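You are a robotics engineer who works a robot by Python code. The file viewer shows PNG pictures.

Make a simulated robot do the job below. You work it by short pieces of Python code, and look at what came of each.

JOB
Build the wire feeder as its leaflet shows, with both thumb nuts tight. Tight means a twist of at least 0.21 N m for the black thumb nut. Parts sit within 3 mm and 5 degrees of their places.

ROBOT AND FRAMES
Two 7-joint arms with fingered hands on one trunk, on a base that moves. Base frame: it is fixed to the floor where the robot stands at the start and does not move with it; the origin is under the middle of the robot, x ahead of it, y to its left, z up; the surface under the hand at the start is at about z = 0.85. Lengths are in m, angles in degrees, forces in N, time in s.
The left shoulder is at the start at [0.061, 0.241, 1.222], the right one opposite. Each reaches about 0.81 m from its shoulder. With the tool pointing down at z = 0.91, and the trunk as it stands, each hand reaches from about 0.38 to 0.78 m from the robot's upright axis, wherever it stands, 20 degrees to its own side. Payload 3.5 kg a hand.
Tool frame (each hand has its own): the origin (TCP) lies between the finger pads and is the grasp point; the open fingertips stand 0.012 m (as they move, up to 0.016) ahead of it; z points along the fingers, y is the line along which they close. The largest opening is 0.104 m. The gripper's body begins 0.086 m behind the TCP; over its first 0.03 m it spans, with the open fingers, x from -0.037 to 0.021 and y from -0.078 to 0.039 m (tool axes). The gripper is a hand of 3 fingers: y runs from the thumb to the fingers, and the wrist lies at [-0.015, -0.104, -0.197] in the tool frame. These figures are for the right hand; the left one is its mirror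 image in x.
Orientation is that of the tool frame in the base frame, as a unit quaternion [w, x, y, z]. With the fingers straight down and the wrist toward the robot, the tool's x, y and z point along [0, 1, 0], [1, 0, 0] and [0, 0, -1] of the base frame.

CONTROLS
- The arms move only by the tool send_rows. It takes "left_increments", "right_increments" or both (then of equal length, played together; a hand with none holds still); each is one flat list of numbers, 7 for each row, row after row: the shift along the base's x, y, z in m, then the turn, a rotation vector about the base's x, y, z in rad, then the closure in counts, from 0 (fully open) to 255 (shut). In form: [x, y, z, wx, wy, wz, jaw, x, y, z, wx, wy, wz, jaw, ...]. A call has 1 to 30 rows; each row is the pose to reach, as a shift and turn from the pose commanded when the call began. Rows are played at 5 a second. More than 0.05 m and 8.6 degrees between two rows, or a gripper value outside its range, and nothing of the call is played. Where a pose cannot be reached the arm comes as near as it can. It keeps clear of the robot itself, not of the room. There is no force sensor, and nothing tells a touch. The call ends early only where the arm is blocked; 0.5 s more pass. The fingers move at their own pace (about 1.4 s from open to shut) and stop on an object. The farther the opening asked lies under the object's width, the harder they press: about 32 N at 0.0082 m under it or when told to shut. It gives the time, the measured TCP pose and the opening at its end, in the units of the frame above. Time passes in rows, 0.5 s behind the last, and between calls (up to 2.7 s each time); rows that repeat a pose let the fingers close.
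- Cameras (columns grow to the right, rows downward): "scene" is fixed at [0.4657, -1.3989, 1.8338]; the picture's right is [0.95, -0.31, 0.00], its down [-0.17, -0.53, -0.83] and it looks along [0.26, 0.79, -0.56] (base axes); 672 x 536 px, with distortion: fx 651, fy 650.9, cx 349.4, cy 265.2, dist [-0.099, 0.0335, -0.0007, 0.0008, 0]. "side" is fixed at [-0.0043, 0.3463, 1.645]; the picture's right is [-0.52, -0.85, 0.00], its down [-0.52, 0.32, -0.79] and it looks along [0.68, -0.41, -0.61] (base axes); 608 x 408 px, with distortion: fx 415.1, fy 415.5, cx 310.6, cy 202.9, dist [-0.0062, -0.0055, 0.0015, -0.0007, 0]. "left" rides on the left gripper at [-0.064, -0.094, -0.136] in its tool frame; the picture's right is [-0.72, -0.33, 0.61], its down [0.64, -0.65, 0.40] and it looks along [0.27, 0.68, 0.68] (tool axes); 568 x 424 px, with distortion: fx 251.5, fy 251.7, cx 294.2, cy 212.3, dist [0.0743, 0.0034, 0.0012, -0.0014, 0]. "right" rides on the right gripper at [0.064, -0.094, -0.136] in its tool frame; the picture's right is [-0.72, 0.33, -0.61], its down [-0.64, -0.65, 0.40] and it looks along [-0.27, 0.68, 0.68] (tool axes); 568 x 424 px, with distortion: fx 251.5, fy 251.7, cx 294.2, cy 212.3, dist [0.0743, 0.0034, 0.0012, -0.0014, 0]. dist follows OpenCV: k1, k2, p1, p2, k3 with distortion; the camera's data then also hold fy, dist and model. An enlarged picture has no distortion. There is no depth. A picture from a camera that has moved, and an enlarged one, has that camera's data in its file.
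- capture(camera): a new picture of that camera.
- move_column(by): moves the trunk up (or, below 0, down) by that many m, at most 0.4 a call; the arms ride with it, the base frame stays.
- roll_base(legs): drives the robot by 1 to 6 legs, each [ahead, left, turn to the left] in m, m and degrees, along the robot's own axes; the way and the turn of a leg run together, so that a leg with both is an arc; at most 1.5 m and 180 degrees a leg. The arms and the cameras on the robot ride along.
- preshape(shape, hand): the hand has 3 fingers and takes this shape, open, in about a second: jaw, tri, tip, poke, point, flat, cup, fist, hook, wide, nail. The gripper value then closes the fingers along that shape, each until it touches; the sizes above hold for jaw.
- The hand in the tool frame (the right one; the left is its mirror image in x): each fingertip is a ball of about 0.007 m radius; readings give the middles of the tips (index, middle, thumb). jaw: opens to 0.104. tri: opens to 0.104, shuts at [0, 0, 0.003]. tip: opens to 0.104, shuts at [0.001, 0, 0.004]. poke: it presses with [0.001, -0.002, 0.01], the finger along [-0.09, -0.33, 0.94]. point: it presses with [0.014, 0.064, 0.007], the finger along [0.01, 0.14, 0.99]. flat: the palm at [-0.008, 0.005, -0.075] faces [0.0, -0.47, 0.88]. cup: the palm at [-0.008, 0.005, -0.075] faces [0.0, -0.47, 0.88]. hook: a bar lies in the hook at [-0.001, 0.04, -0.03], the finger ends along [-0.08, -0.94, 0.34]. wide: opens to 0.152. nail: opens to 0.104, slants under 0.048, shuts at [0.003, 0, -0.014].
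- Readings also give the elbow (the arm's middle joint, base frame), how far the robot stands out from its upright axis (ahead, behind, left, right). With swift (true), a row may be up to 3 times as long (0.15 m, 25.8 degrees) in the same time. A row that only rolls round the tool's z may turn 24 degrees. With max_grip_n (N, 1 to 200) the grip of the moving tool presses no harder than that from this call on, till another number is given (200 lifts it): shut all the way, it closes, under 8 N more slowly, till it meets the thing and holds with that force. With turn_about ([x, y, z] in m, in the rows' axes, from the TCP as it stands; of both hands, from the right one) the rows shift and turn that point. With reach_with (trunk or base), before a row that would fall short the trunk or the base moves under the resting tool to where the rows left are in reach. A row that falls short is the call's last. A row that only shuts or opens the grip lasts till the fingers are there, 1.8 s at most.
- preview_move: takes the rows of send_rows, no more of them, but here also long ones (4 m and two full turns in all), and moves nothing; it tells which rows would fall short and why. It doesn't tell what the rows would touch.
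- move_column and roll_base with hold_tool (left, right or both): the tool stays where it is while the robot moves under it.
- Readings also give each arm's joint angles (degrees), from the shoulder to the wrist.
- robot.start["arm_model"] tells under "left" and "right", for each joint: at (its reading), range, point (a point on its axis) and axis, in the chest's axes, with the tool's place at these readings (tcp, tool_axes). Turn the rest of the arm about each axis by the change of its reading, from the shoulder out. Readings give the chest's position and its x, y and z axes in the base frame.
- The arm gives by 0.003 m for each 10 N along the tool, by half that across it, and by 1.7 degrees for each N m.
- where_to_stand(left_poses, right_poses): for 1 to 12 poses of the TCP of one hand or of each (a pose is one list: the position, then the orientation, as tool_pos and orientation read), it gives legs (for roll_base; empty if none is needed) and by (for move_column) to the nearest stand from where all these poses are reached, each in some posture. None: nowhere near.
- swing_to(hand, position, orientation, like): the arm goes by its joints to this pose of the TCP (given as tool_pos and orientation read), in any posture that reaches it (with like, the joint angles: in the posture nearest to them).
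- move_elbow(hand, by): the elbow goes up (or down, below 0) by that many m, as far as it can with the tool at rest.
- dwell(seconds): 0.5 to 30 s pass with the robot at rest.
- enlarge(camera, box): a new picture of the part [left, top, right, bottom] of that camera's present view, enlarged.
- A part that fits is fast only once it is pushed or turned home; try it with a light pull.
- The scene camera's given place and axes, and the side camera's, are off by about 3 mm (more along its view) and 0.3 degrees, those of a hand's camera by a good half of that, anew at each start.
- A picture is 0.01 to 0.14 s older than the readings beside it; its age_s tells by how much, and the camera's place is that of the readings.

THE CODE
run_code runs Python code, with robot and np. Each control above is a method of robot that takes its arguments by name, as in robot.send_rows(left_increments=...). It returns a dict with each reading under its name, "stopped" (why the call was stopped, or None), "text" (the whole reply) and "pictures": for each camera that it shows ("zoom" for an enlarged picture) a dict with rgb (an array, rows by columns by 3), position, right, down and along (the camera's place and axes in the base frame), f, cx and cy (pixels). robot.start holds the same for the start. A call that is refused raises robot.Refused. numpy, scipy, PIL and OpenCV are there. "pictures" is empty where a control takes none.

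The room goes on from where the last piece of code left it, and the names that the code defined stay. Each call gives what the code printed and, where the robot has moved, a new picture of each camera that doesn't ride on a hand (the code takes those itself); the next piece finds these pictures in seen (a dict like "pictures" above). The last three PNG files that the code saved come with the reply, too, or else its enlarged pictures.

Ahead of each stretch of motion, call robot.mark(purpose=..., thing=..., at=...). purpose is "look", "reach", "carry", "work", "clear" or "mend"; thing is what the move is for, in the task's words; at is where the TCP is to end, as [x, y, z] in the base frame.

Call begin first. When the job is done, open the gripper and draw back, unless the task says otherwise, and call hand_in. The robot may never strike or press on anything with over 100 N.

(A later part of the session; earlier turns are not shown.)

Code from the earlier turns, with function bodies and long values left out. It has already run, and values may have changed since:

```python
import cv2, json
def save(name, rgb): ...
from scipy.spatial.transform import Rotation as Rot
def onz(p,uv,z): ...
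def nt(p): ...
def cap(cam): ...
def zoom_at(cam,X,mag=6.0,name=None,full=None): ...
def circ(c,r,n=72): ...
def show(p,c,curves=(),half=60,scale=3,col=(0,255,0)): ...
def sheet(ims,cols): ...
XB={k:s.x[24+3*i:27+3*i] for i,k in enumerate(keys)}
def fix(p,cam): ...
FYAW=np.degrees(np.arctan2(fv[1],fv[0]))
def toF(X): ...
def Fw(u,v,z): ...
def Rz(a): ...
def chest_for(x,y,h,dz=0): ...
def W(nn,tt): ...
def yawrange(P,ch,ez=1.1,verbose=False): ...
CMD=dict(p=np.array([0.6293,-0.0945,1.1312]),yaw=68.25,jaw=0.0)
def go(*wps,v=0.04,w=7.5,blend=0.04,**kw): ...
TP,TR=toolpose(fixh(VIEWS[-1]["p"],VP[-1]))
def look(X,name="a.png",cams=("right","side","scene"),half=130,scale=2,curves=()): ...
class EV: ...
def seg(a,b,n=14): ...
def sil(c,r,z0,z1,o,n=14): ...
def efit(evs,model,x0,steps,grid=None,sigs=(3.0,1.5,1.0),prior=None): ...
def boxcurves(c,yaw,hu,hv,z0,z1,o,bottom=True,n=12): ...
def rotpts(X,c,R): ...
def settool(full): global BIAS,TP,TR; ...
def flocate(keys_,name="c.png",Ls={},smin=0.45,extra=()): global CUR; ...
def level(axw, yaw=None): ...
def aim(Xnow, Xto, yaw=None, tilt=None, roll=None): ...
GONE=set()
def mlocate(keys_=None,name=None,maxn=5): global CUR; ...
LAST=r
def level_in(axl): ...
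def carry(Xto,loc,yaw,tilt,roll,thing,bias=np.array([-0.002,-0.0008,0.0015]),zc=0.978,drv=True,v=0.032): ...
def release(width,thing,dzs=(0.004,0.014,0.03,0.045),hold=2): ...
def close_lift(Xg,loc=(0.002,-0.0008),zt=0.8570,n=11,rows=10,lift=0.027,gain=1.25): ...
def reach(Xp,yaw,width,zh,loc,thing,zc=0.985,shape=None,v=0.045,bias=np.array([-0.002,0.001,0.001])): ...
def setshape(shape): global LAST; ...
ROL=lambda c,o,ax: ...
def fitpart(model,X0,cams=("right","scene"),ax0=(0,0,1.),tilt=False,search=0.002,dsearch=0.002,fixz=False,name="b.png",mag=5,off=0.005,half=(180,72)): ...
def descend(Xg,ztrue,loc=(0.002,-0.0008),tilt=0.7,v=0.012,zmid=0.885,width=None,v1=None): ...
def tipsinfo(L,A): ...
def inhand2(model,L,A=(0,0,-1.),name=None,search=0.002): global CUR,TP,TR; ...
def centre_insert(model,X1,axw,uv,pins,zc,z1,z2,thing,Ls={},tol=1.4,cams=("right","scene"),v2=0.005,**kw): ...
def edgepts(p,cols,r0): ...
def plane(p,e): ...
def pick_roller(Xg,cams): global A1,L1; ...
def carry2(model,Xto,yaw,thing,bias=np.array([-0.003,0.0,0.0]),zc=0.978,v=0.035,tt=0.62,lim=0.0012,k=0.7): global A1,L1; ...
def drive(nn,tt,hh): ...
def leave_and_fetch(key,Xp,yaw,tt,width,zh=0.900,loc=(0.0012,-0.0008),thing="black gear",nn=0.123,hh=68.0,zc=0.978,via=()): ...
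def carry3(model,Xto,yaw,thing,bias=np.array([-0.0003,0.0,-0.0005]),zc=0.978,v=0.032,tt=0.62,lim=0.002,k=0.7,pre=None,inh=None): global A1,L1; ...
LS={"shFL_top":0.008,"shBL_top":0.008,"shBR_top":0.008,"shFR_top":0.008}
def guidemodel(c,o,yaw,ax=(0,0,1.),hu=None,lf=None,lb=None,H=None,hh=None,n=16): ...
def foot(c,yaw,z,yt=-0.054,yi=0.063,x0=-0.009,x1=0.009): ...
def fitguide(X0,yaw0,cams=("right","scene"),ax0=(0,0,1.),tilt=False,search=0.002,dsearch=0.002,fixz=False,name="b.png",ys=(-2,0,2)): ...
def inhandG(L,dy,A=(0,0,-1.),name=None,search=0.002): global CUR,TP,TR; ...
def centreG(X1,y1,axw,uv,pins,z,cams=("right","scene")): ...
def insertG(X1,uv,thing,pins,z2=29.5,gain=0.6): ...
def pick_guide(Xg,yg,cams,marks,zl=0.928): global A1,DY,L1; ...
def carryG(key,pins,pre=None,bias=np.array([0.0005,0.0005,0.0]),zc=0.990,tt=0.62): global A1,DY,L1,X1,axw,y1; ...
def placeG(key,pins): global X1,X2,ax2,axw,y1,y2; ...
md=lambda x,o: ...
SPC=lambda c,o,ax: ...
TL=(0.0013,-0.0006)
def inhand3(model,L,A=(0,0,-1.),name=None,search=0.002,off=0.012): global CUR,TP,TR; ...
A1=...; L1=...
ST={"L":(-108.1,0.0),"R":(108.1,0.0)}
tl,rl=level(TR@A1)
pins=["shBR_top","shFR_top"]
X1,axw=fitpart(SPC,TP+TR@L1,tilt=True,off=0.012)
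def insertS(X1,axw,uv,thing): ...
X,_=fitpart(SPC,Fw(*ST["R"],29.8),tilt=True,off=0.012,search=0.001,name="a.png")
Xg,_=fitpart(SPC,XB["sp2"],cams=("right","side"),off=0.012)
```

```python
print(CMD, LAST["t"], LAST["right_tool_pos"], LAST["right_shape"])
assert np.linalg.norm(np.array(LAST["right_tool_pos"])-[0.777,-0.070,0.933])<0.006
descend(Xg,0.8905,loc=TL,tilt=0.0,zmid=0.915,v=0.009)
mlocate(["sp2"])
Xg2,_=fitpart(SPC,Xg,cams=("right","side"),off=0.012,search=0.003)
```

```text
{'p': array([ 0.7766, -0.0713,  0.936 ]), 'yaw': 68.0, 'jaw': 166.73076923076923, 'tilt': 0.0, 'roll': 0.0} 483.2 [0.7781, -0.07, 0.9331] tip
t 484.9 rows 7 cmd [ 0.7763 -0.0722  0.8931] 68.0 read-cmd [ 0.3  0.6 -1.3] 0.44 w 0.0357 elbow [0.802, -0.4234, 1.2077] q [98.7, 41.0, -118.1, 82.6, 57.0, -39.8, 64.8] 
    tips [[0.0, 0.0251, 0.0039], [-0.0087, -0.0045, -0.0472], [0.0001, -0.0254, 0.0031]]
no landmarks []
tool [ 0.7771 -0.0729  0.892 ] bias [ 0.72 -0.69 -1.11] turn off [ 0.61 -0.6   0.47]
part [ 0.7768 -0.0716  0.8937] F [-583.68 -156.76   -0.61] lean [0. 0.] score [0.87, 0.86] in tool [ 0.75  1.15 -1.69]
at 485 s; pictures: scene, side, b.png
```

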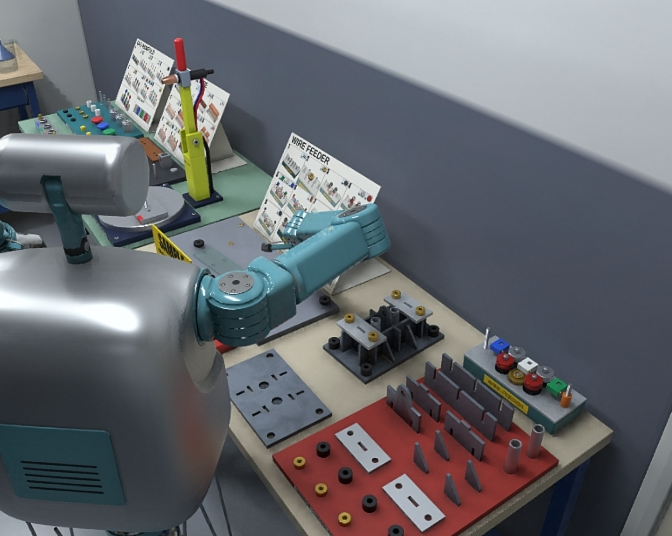

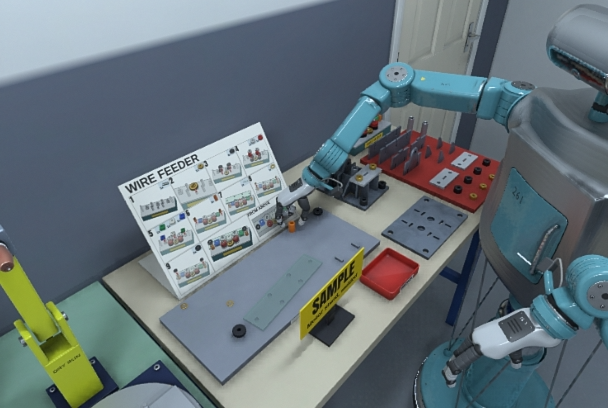

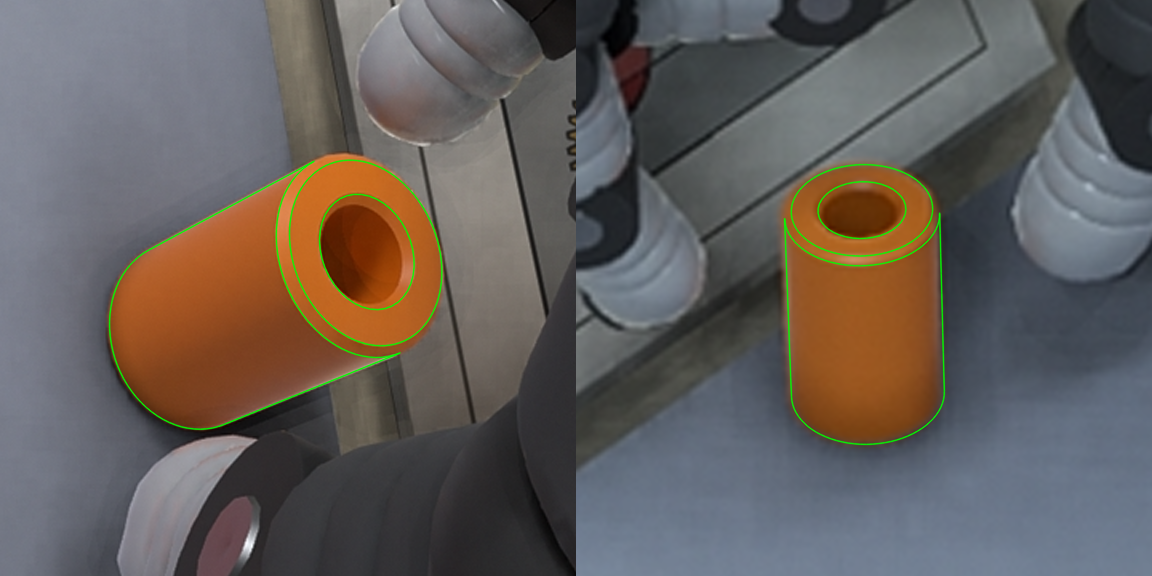

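```python
close_lift(Xg2,loc=(0.0008,-0.0003),zt=TP[2]-0.003,n=8,rows=11,gain=1.0,lift=0)
La,Aa=inhand3(SPC,np.array([0.0008,-0.0003,-0.0047])); tipsinfo(La,Aa)
if LAST["right_width"]<0.0175 and abs(La[0]-0.0008)<0.002:
    go(dict(p=CMD["p"]+[0,0,0.03],v=0.008))
    L1,A1=inhand3(SPC,La,Aa,name="b.png"); tipsinfo(L1,A1); print(A1)
```

```text
dp [ 0.5873  1.3216 -3.    ]
t 489.0 rows 13 cmd [ 0.7769 -0.0709  0.8901] 68.0 read-cmd [1.  1.1 0.7] 0.55 w 0.0156 elbow [0.8031, -0.4209, 1.2103] q [98.3, 40.7, -118.0, 82.0, 56.8, -39.6, 64.9] 
    tips [[0.0008, 0.0132, 0.0047], [-0.0087, -0.0045, -0.0539], [0.0002, -0.0165, 0.0028]]
part [ 0.7739 -0.0709  0.8957] F [-585.25 -159.29    1.43] lean [-0.23 -0.8 ] score [0.79] in tool [ 2.08 -0.93 -5.94]
   tips under top mm [ 10.6 -48.    8.7] radial [14.2 11.  15.7]
t 490.5 rows 6 cmd [ 0.7769 -0.0709  0.9201] 68.0 read-cmd [ 1.   0.2 -1.8] 0.55 w 0.0156 elbow [0.8055, -0.4256, 1.2235] q [101.6, 41.6, -118.2, 83.7, 60.2, -41.4, 62.5] 
    tips [[0.0008, 0.0132, 0.0047], [-0.0087, -0.0045, -0.0539], [0.0002, -0.0165, 0.0028]]
part [ 0.7736 -0.0707  0.923 ] F [-585.55 -159.45   28.75] lean [-0.27 -0.72] score [0.76] in tool [ 2.18 -1.03 -6.15]
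   tips under top mm [ 10.8 -47.8   8.9] radial [14.3 11.1 15.6]
[-0.0067 -0.0006 -1.    ]
at 490 s; pictures: scene, side, b.png
```

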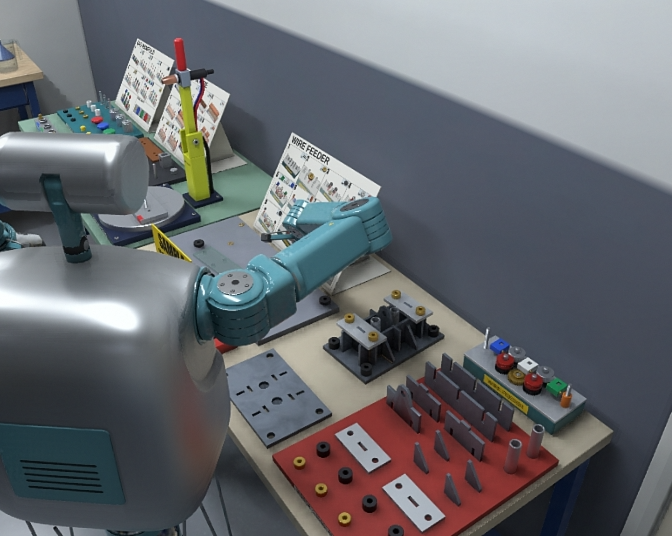

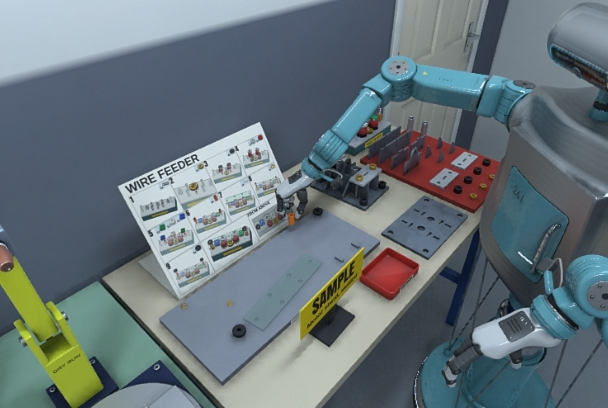

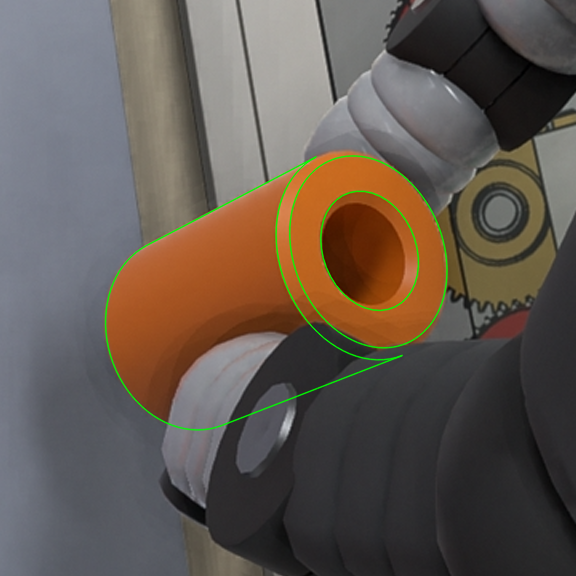

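```python
GONE.add("sp2")
tl,rl=level(TR@A1); print(tl,rl, level_in(A1))
tl,rl=level_in(A1)+np.array([-0.0,0.0])
carry(Fw(*ST["L"],92),L1,FYAW+2,tl+0.9,rl+0.3,"orange spacer",bias=np.array([0.0005,-0.0003,-0.0003]),zc=1.005,drv=False,v=0.033)
CUR=np.zeros(6); settool(cap("right"))
X1,axw=fitpart(SPC,TP+TR@L1,tilt=True,off=0.012)
_=look(Fw(-108,0,65))
```

```text
0.7703111869547846 -0.029328945370714028 [ 0.0367 -0.3819]
t 495.2 rows 22 cmd [ 1.0779 -0.474   0.9804] 20.6 read-cmd [-0.6  0.2 -2.1] 0.63 w 0.0158 elbow [0.8047, -0.7379, 1.1729] q [125.6, 106.8, -117.0, 92.2, 58.8, -61.6, 40.5] 
    tips [[0.0008, 0.0132, 0.0047], [-0.0087, -0.0045, -0.0539], [0.0002, -0.0165, 0.0028]]
tool [ 1.0777 -0.474   0.977 ] bias [-0.25  0.01 -3.4 ] turn off [ 0.12 -0.95  0.53]
part [ 1.076  -0.4722  0.9832] F [-108.63   -0.57   88.86] lean [-0.2  -0.12] score [0.76, 0.54] in tool [ 2.16 -0.87 -6.12]
at 495 s; pictures: scene, side, b.png, a.png
```

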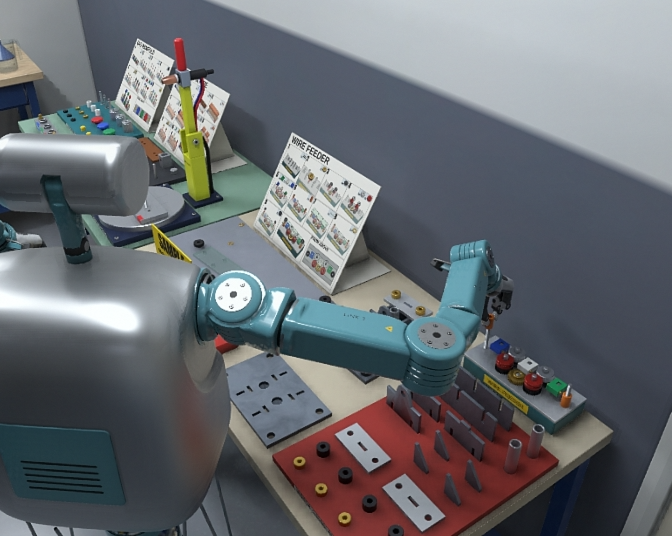

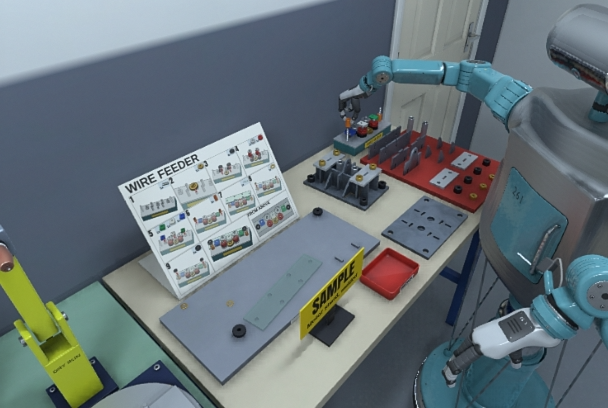

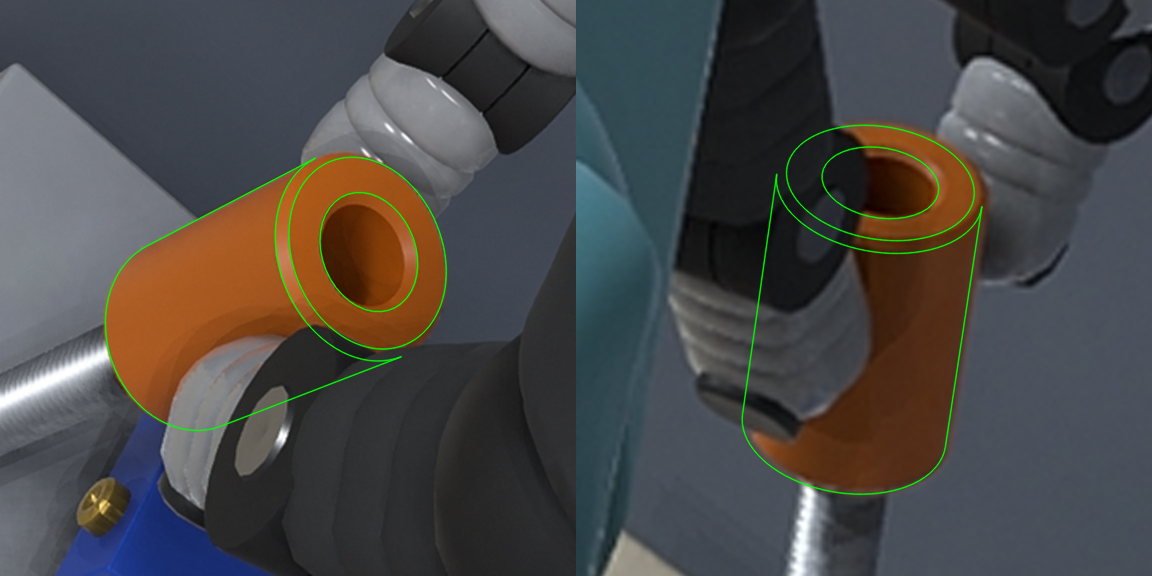

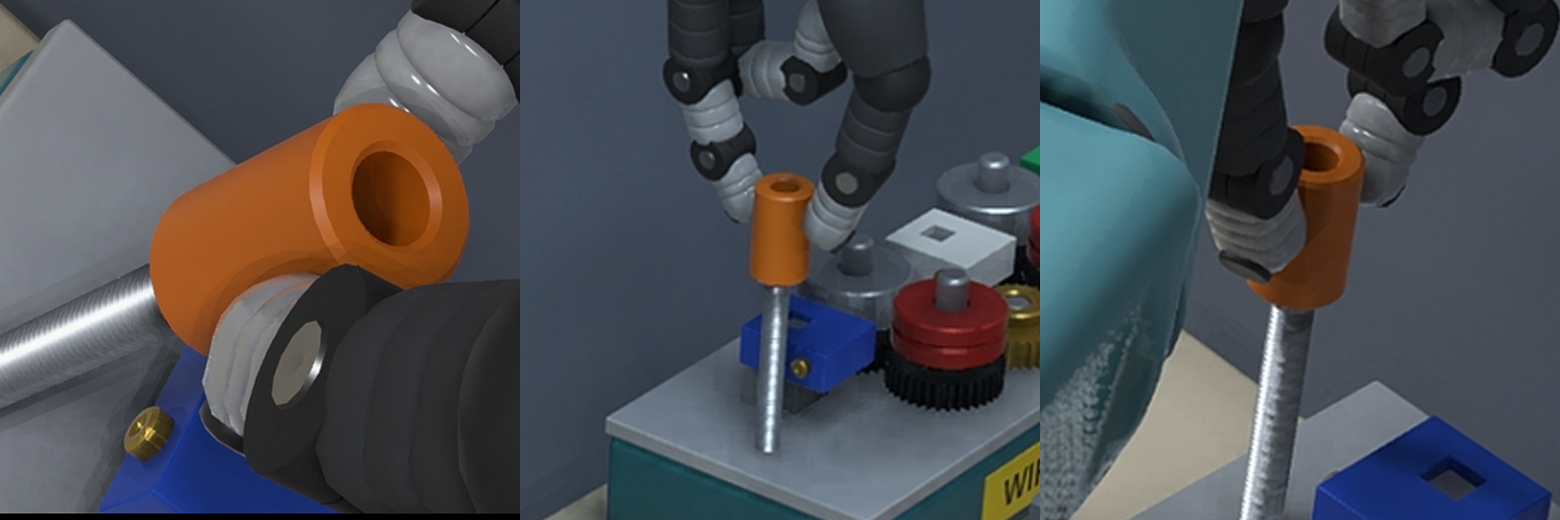

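```python
def relfit(X1,uv,model,z0=25,z1=52):
    zs=[fix(zoom_at(c,X1-[0,0,0.025]),c) for c in ("scene","side")]; es=[EV(z) for z in zs]
    S0=Fw(*uv,0)
    ms=lambda x,o: sil(S0+[x[0],x[1],0],0.004,z0/1000,z1/1000,o,n=30)[0]
    xs,s1=efit(es,ms,[0,0],[0.0003]*2,grid=[np.arange(-0.0015,0.0016,0.0005)]*2,sigs=(1.5,1.0))
    mp=lambda x,o: model(X1+x,o,(0,0,1.))
    xp,s2=efit(es,mp,[0,0,0],[0.0003]*3,grid=[np.arange(-0.0015,0.0016,0.0005)]*2+[[0]],sigs=(1.5,1.0))
    print("stud",toF(S0+[xs[0],xs[1],0]).round(2),round(s1,2),"part",toF(X1+xp).round(2),round(s2,2))
    save("a.png",sheet([show(z,X1-[0,0,0.025],ms(xs,e.o)+mp(xp,e.o),110,2.5) for z,e in zip(zs,es)],2))
    return X1+xp-[xs[0],xs[1],0]
Xr=relfit(X1,ST["L"],SPC); print(toF(Xr))
```

```text
stud [-108.22    0.47    0.  ] 2.32 part [-108.05   -0.38   89.53] 1.38
[-107.9309   -0.8442   89.5261]
at 495 s; pictures: a.png
```

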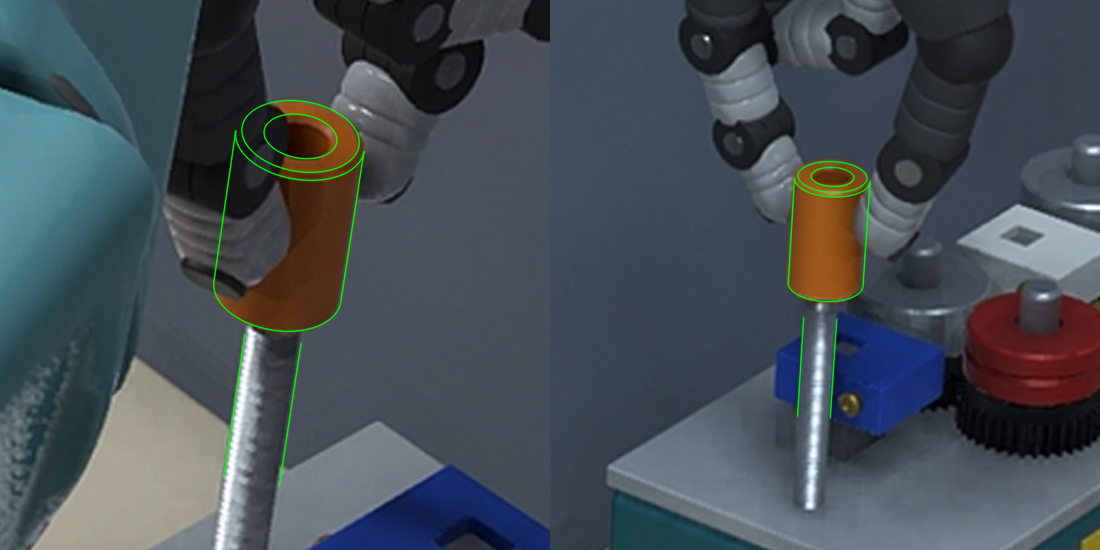

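```python
insertS(Fw(-108.1,-0.65,89.3),axw*[0.5,0.5,1],ST["L"],"orange spacer")
```

```text
t 496.4 rows 5 cmd [ 1.0785 -0.4738  0.9691] 20.6 read-cmd [ 1.5  0.9 -0.8] 0.63 w 0.0158 elbow [0.8058, -0.7371, 1.1743] q [124.9, 106.4, -118.5, 91.5, 58.7, -59.5, 41.2] 
    tips [[0.0008, 0.0132, 0.0047], [-0.0087, -0.0045, -0.0539], [0.0002, -0.0165, 0.0028]]
part [ 1.0785 -0.4723  0.9744] F [-107.77    1.74   80.06] lean [0.18 0.13] score [0.77] in tool [ 2.28 -0.98 -6.26]
t 498.3 rows 7 cmd [ 1.0785 -0.4738  0.9291] 20.6 read-cmd [1.9 1.5 0.4] 0.63 w 0.0144 elbow [0.811, -0.7319, 1.1762] q [122.3, 104.9, -124.6, 89.6, 57.4, -51.6, 45.9] 
    tips [[0.0008, 0.0132, 0.0047], [-0.0075, -0.0037, -0.0544], [0.0008, -0.0163, 0.0027]]
at 498 s; pictures: scene, side, a.png
```

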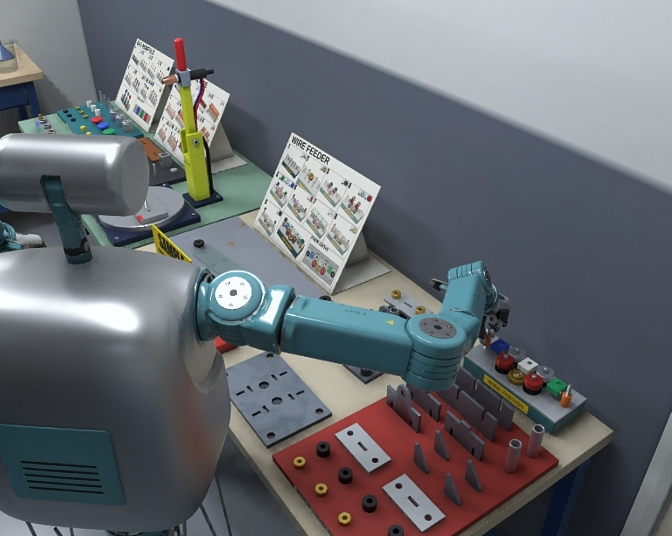

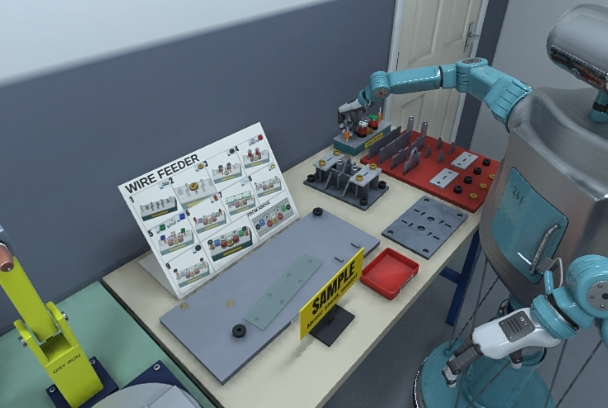

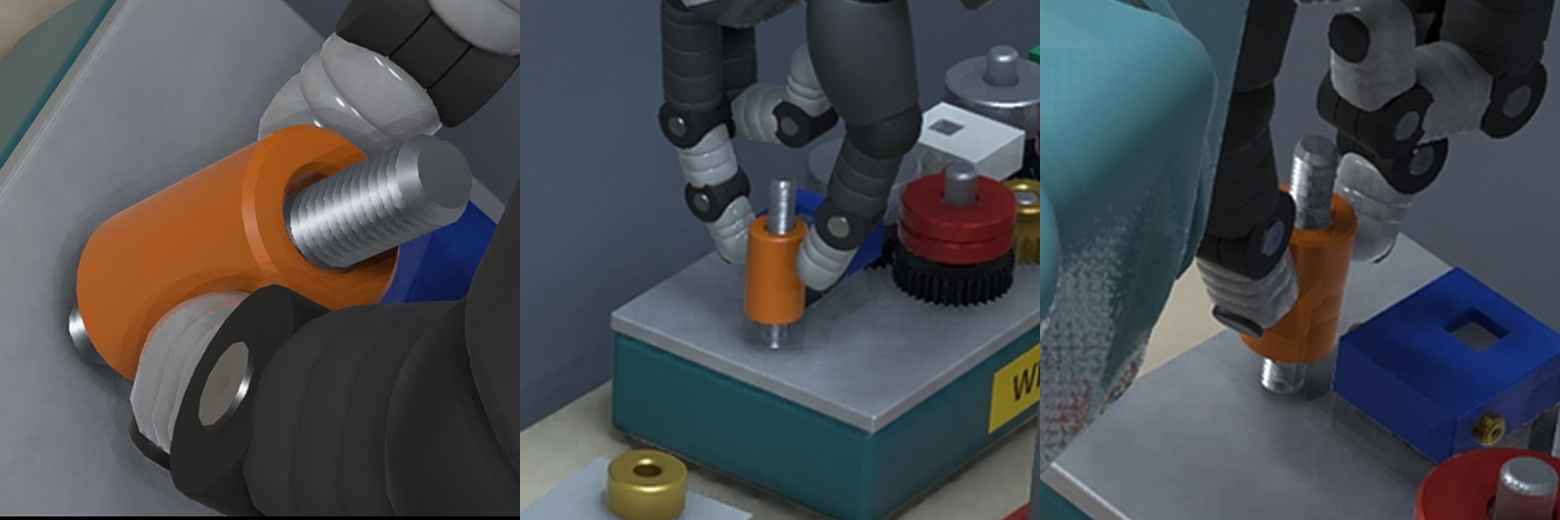

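```python
release(0.028,"orange spacer",dzs=(0.004,0.016,0.034,0.052))
flocate(["studL_top"],Ls=dict(studL_top=0.02),name=None)
X,_=fitpart(SPC,Fw(*ST["L"],29.8),tilt=True,off=0.012,search=0.001,name="c.png")
Pc=np.array([0.594,0.047,0.873])
zs=[fix(zoom_at("side",Pc,mag=5),"side"),fix(zoom_at("scene",Pc,mag=6),"scene")]
save("a.png",cv2.resize(np.asarray(zs[0]["rgb"]),None,fx=2,fy=2,interpolation=cv2.INTER_CUBIC))
save("b.png",cv2.resize(np.asarray(zs[1]["rgb"]),None,fx=1.7,fy=1.7,interpolation=cv2.INTER_CUBIC))
```

```text
t 500.9 rows 6 cmd [ 1.0785 -0.4738  0.9811] 20.6 read-cmd [ 0.9  1.2 -0.3] 0.63 w 0.0294 elbow [0.8079, -0.7382, 1.1754] q [126.3, 106.5, -117.7, 91.8, 58.8, -61.6, 40.3] 
    tips [[0.0, 0.0209, 0.004], [-0.0086, -0.0041, -0.0466], [-0.0003, -0.0217, 0.003]]
[('studL_top', [0.1, 0.9], 0.7)] res [0.03]
tool [ 1.0789 -0.4733  0.98  ] bias [ 0.37  0.47 -1.18] turn off [ 0.05 -0.92  0.58]
part [ 1.0764 -0.4726  0.9242] F [-108.13   -0.37   29.9 ] lean [0.1  0.03] score [0.67, 0.8] in tool [ 1.9  -1.91 55.75]
at 501 s; pictures: scene, side, c.png, a.png, b.png
```

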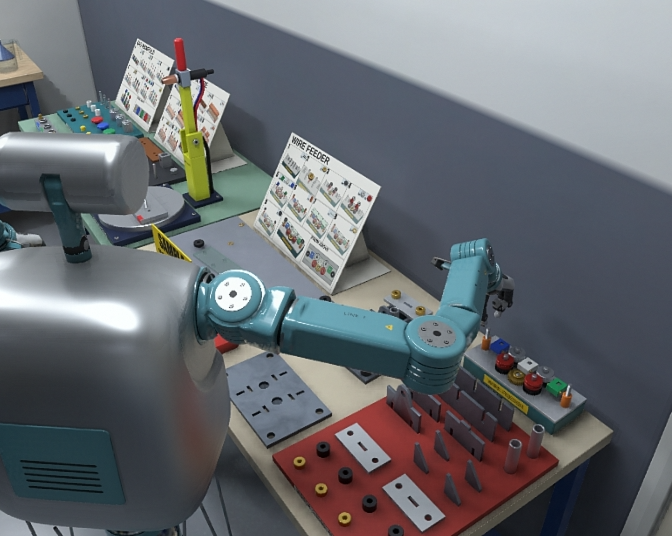

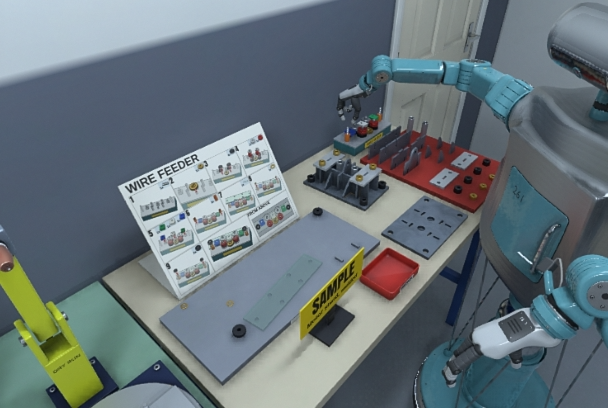

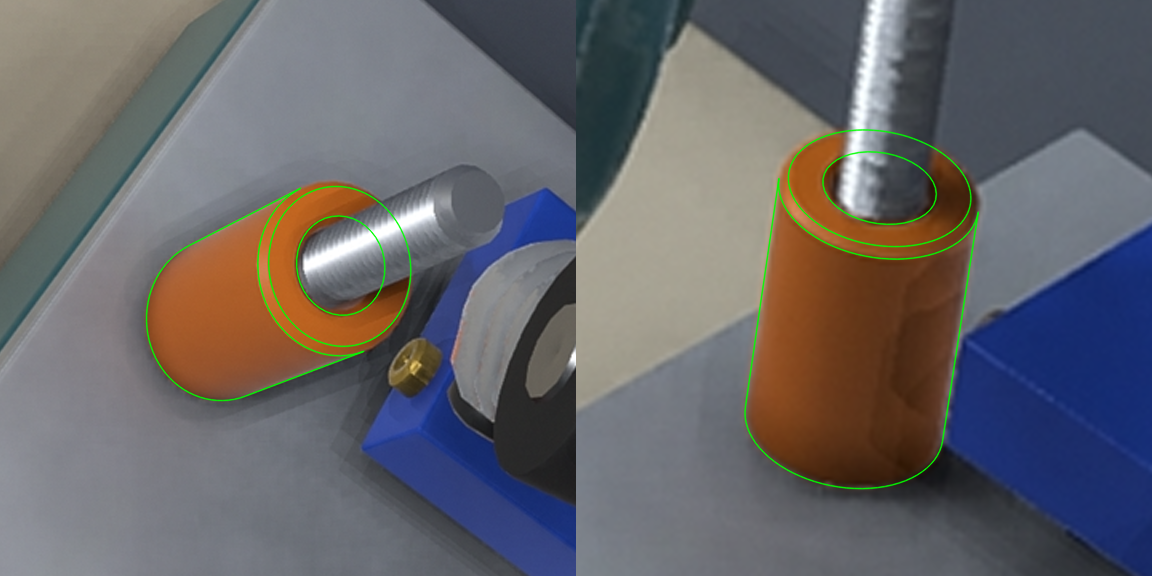

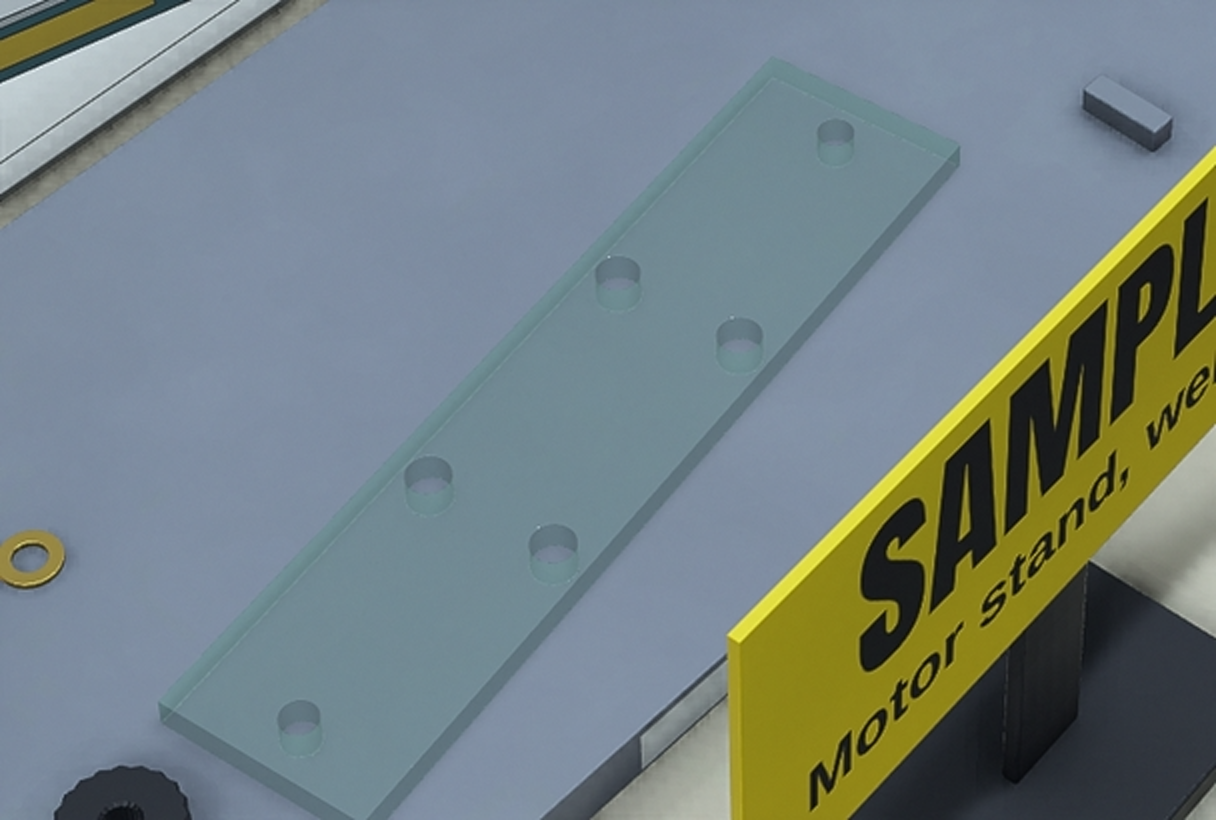

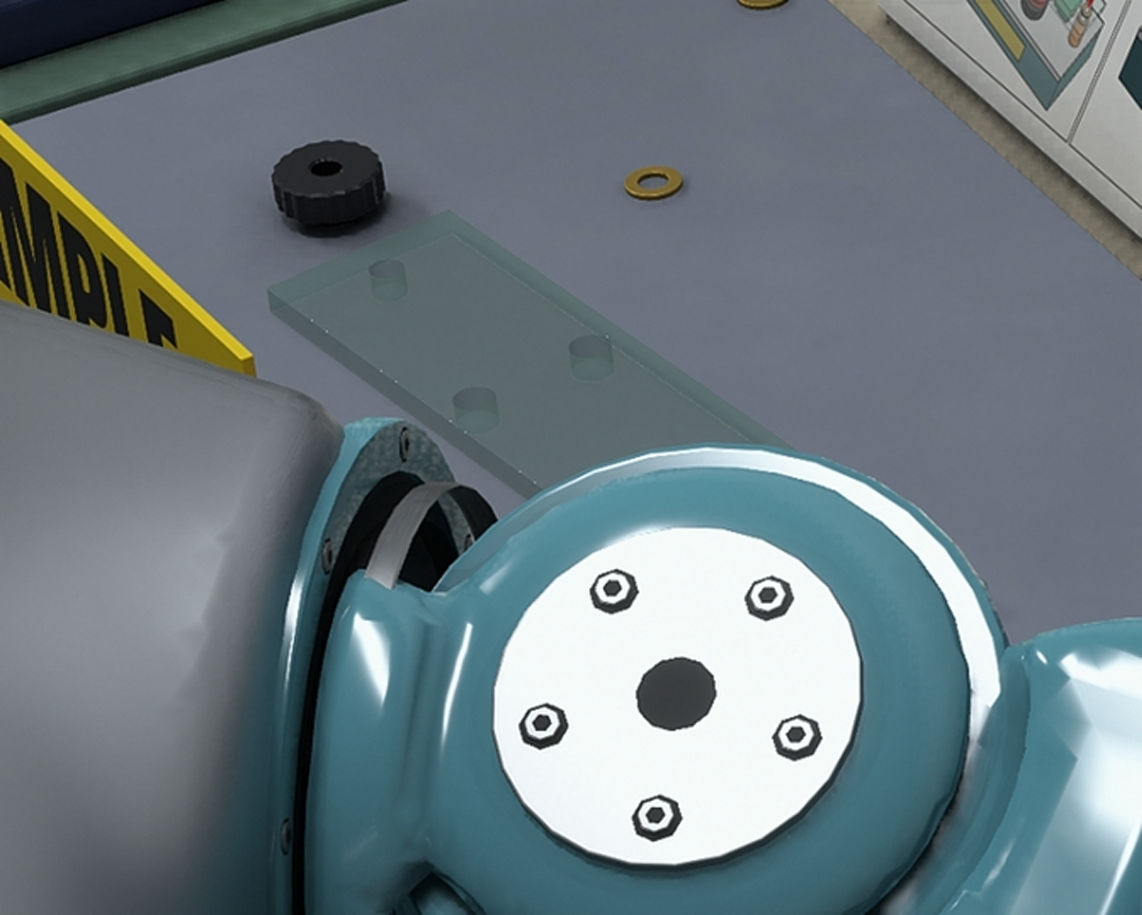

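```python
PD=dict(hu=0.121,hv=0.028,H=0.008,r1=0.0046,r2=0.0056)
def platemodel(c,o,yaw,ax=(0,0,1.),rng=(-1,1),holes=True,low=True,**kw):
    D=dict(PD,**kw)
    ax=np.array(ax,float)/np.linalg.norm(ax); rv=np.cross([0,0,1.],ax); Rm=Rot.from_rotvec(rv/max(np.linalg.norm(rv),1e-9)*np.arccos(ax[2])).as_matrix()
    c=np.array(c,float); ev=Rz(yaw)@[1,0,0]; eu=Rz(yaw)@[0,-1,0]; up=np.array([0,0,1.]); out=[]
    u0,u1=max(rng[0],-D["hu"]),min(rng[1],D["hu"])
    for z_ in ((0,-D["H"]) if low else (0,)):
        for s_ in(-1,1):
            out.append(seg(c+u0*eu+s_*D["hv"]*ev+z_*up,c+u1*eu+s_*D["hv"]*ev+z_*up,max(8,int((u1-u0)/0.004))))
            if rng[0]<=s_*D["hu"]<=rng[1]: out.append(seg(c+s_*D["hu"]*eu-D["hv"]*ev+z_*up,c+s_*D["hu"]*eu+D["hv"]*ev+z_*up,24))
        if holes:
            for u,v,r in [(s_*0.1081,0,D["r1"]) for s_ in(-1,1)]+[(a*0.03805,b*0.01817,D["r2"]) for a in(-1,1) for b in(-1,1)]:
                if rng[0]<=u<=rng[1]: out.append(circ(c+u*eu+v*ev+z_*up,r,24))
    return [rotpts(x,c,Rm) for x in out]
zs=[fix(zoom_at("side",Pc+[-0.01,0.01,0],mag=4.6),"side"),fix(zoom_at("scene",Pc+[-0.02,0.05,0],mag=6),"scene")]; es=[EV(z) for z in zs]
def sc(x,sig,full):
    kw=dict(hu=x[4],hv=x[5],H=x[6],r1=x[7],r2=x[8]) if full else {}
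    z_=x[3] if full else 0.874
    return [platemodel([x[0],x[1],z_],es[0].o,x[2],**kw),platemodel([x[0],x[1],z_],es[1].o,x[2],rng=(-1,-0.02),**kw)]
md0=lambda x,o: sc(x,0,False)[0 if o is es[0].o else 1]
md1=lambda x,o: sc(x,0,True)[0 if o is es[0].o else 1]
g=np.arange(-0.008,0.0081,0.002)
x,s_=efit(es,md0,[0.594,0.047,25.2],[0.001,0.001,0.3],grid=[g,g,[-1,0,1]],sigs=(4,2.5))
x=np.r_[x,0.874,0.121,0.028,0.008,0.0046,0.0056]
for _ in range(3): x,s_=efit(es,md1,x,[0.0005,0.0005,0.15,0.0005,0.0008,0.0006,0.0005,0.0003,0.0003],sigs=(2.2,1.5,1.0))
print(x[:2],x[2],(x[3:]*1000).round(2),s_)
save("a.png",show(zs[0],Pc+[-0.01,0.01,0],md1(x,es[0].o),230,2.4)); save("b.png",show(zs[1],Pc+[-0.03,0.07,0],md1(x,es[1].o),170,2.4))
xP=x.copy()
```

```text
[0.5944 0.049 ] 25.306395776689715 [874.35 122.36  29.17   7.58   4.76   5.68] 0.9471967990658501
at 501 s; pictures: a.png, b.png
```

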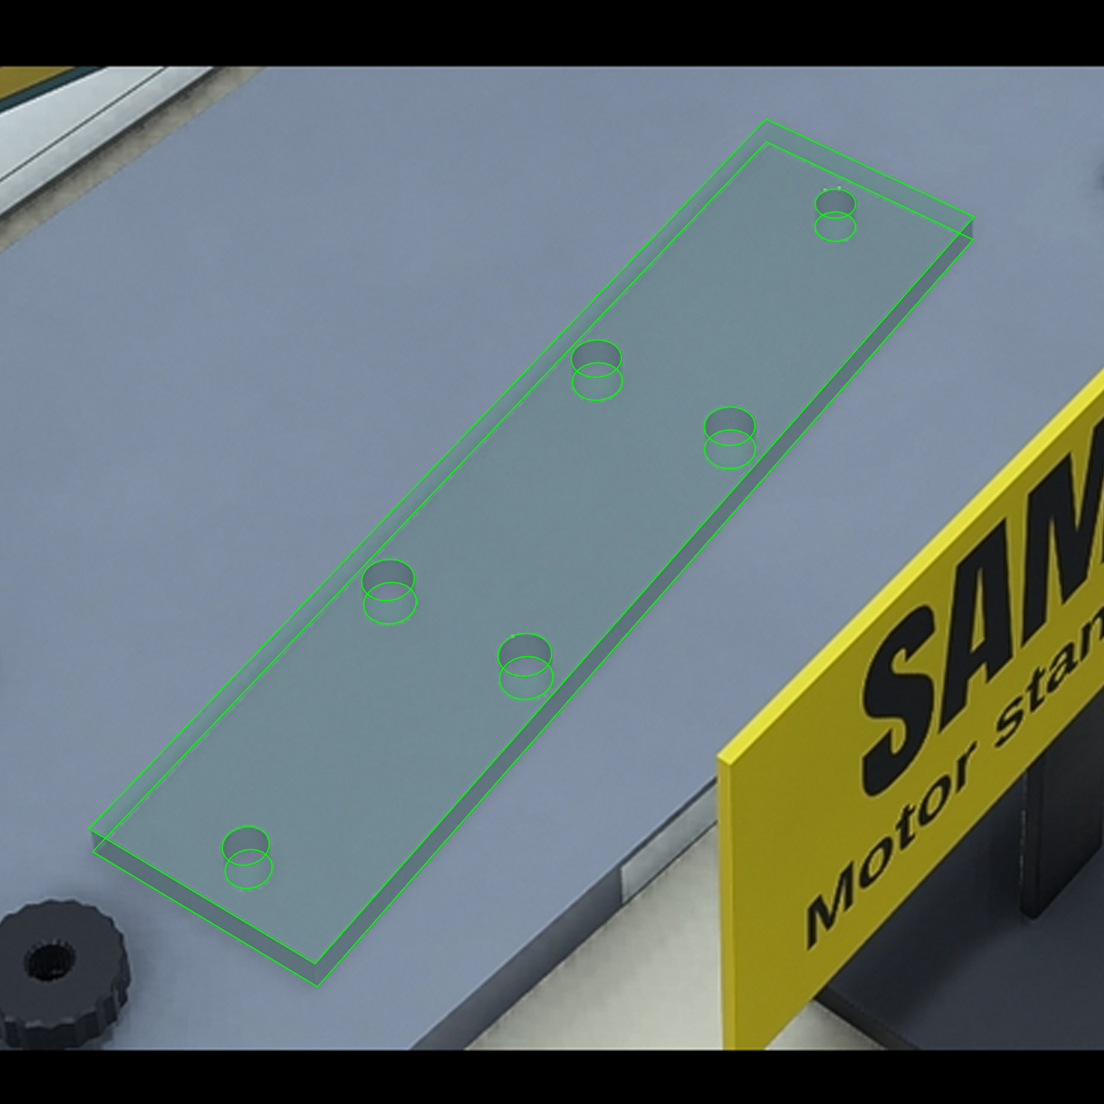

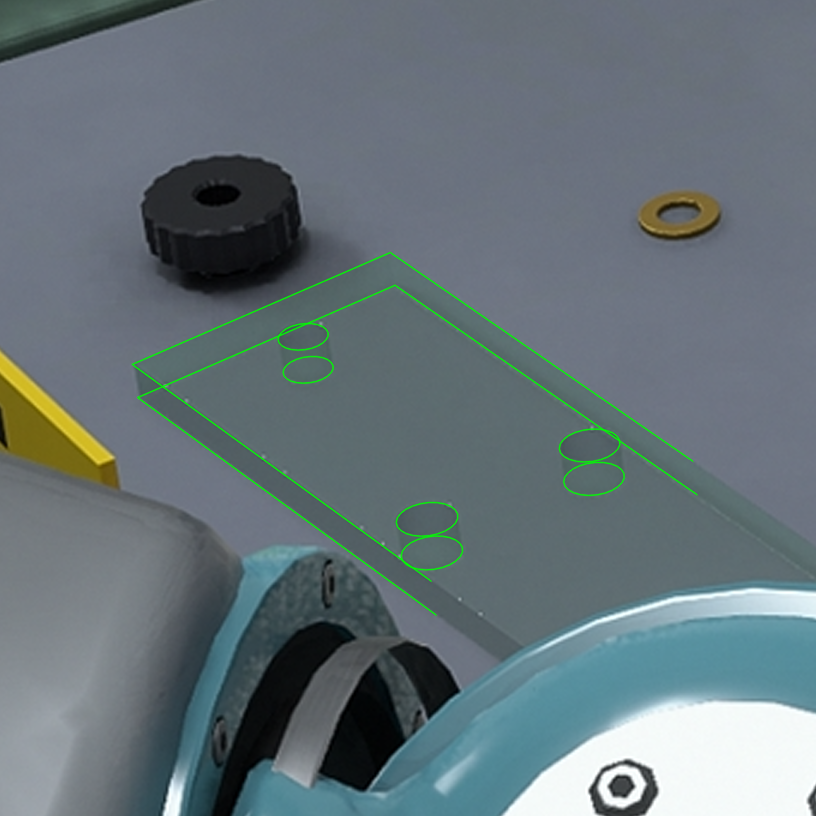

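```python
PD.update(hu=0.1223,hv=0.02915,H=0.0077,r1=0.0047,r2=0.00565)
PL=(np.r_[xP[:2],0.8743],xP[2])
C=np.r_[W(0.54,0.33),0.87]; z=fix(zoom_at("side",C,mag=5),"side"); e=EV(z)
BAR=[]
for p0 in ((0.607,-0.12),(0.628,-0.186)):
    md=lambda x,o: boxcurves([x[0],x[1],0],x[2],x[3],x[4],0.8663,x[5],o)
    g=np.arange(-0.008,0.0081,0.001)
    x,s_=efit([e],lambda x,o:md([x[0],x[1],17,0.0035,0.012,0.8733],o),p0,[0.0005]*2,grid=[g,g],sigs=(2.5,))
    x,s_=efit([e],md,[x[0],x[1],17,0.0035,0.012,0.8733],[0.0004,0.0004,1.5,0.0004,0.0005,0.0005],sigs=(2,1.3,1.0)); BAR.append(x); print(nt(x[:2]),x[2].round(1),(x[3:]*1000).round(1),round(s_,2))
ov=md(BAR[0],e.o)+md(BAR[1],e.o)
cb=(BAR[0][:2]+BAR[1][:2])/2; print(nt(cb))
ov+=platemodel(np.r_[cb+W(0.003,0),0.8813],e.o,33,holes=False)
save("a.png",show(z,C,ov,280,1.9))
ps=fix(cap("side"),"side")
for nm,uv,zz in (("tray rear corner",(387,247),0.88),("tray right corner",(419,266),0.88),("tray left corner",(360,270),0.88),("dark plate corner",(382,233),0.866),("mat corner",(380,241),0.8663)):
    print(nm,nt(onz(ps,uv,zz)[:2]))
for tt in (0.46,0.5):
    ch=chest_for(*W(0.121,tt),68); print(tt,yawrange(np.r_[PL[0][:2],0.879],ch),yawrange(np.r_[cb,0.88],ch))
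```

```text
[0.549 0.293] 18.8 [  3.7  11.7 873.6] 0.89
[0.548 0.363] 18.4 [  3.7  11.6 873.7] 0.89
[0.549 0.328]
tray rear corner [0.476 0.405]
tray right corner [0.377 0.4  ]
tray left corner [0.48 0.29]
dark plate corner [0.525 0.457]
mat corner [0.51  0.425]
0.46 (79, [-51, 189], array([ 66,  39, -77, 100,  36, -64,  56])) (66, [-14, 276], array([ 32,  67, -57, 140,  19, -76,  73]))
0.5 (81, [-19, 171], array([ 68,  32, -77,  90,  39, -62,  51])) (71, [-19, 271], array([ 46,  62, -68, 134,  23, -74,  71]))
at 501 s; pictures: a.png
```

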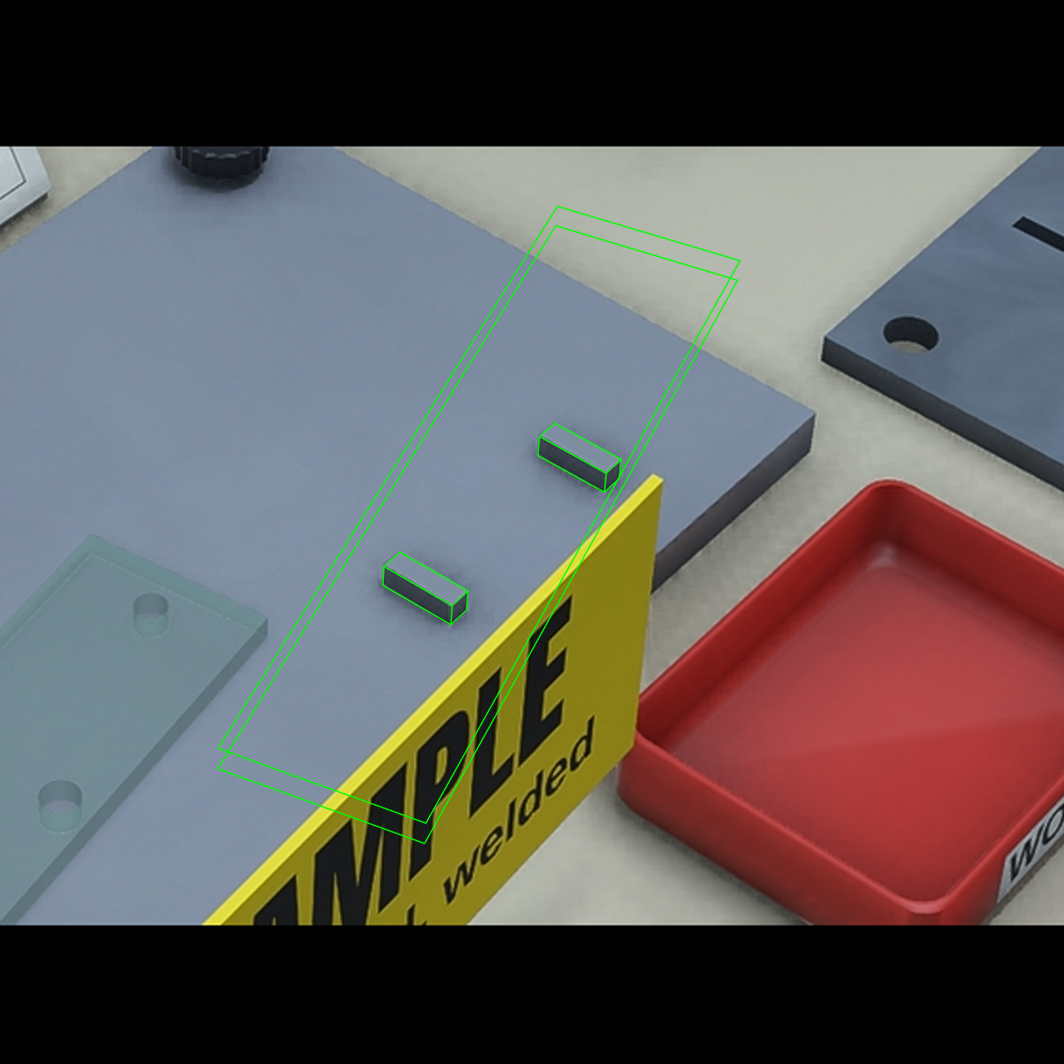

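```python
import inspect
from PIL import Image
a=cap("scene"); b=cap("side")
Image.fromarray(a["rgb"]).resize((1344,1072),Image.LANCZOS).save("a.png")
Image.fromarray(b["rgb"]).resize((1216,816),Image.LANCZOS).save("b.png")
```

```text
at 501 s; pictures: a.png, b.png
```

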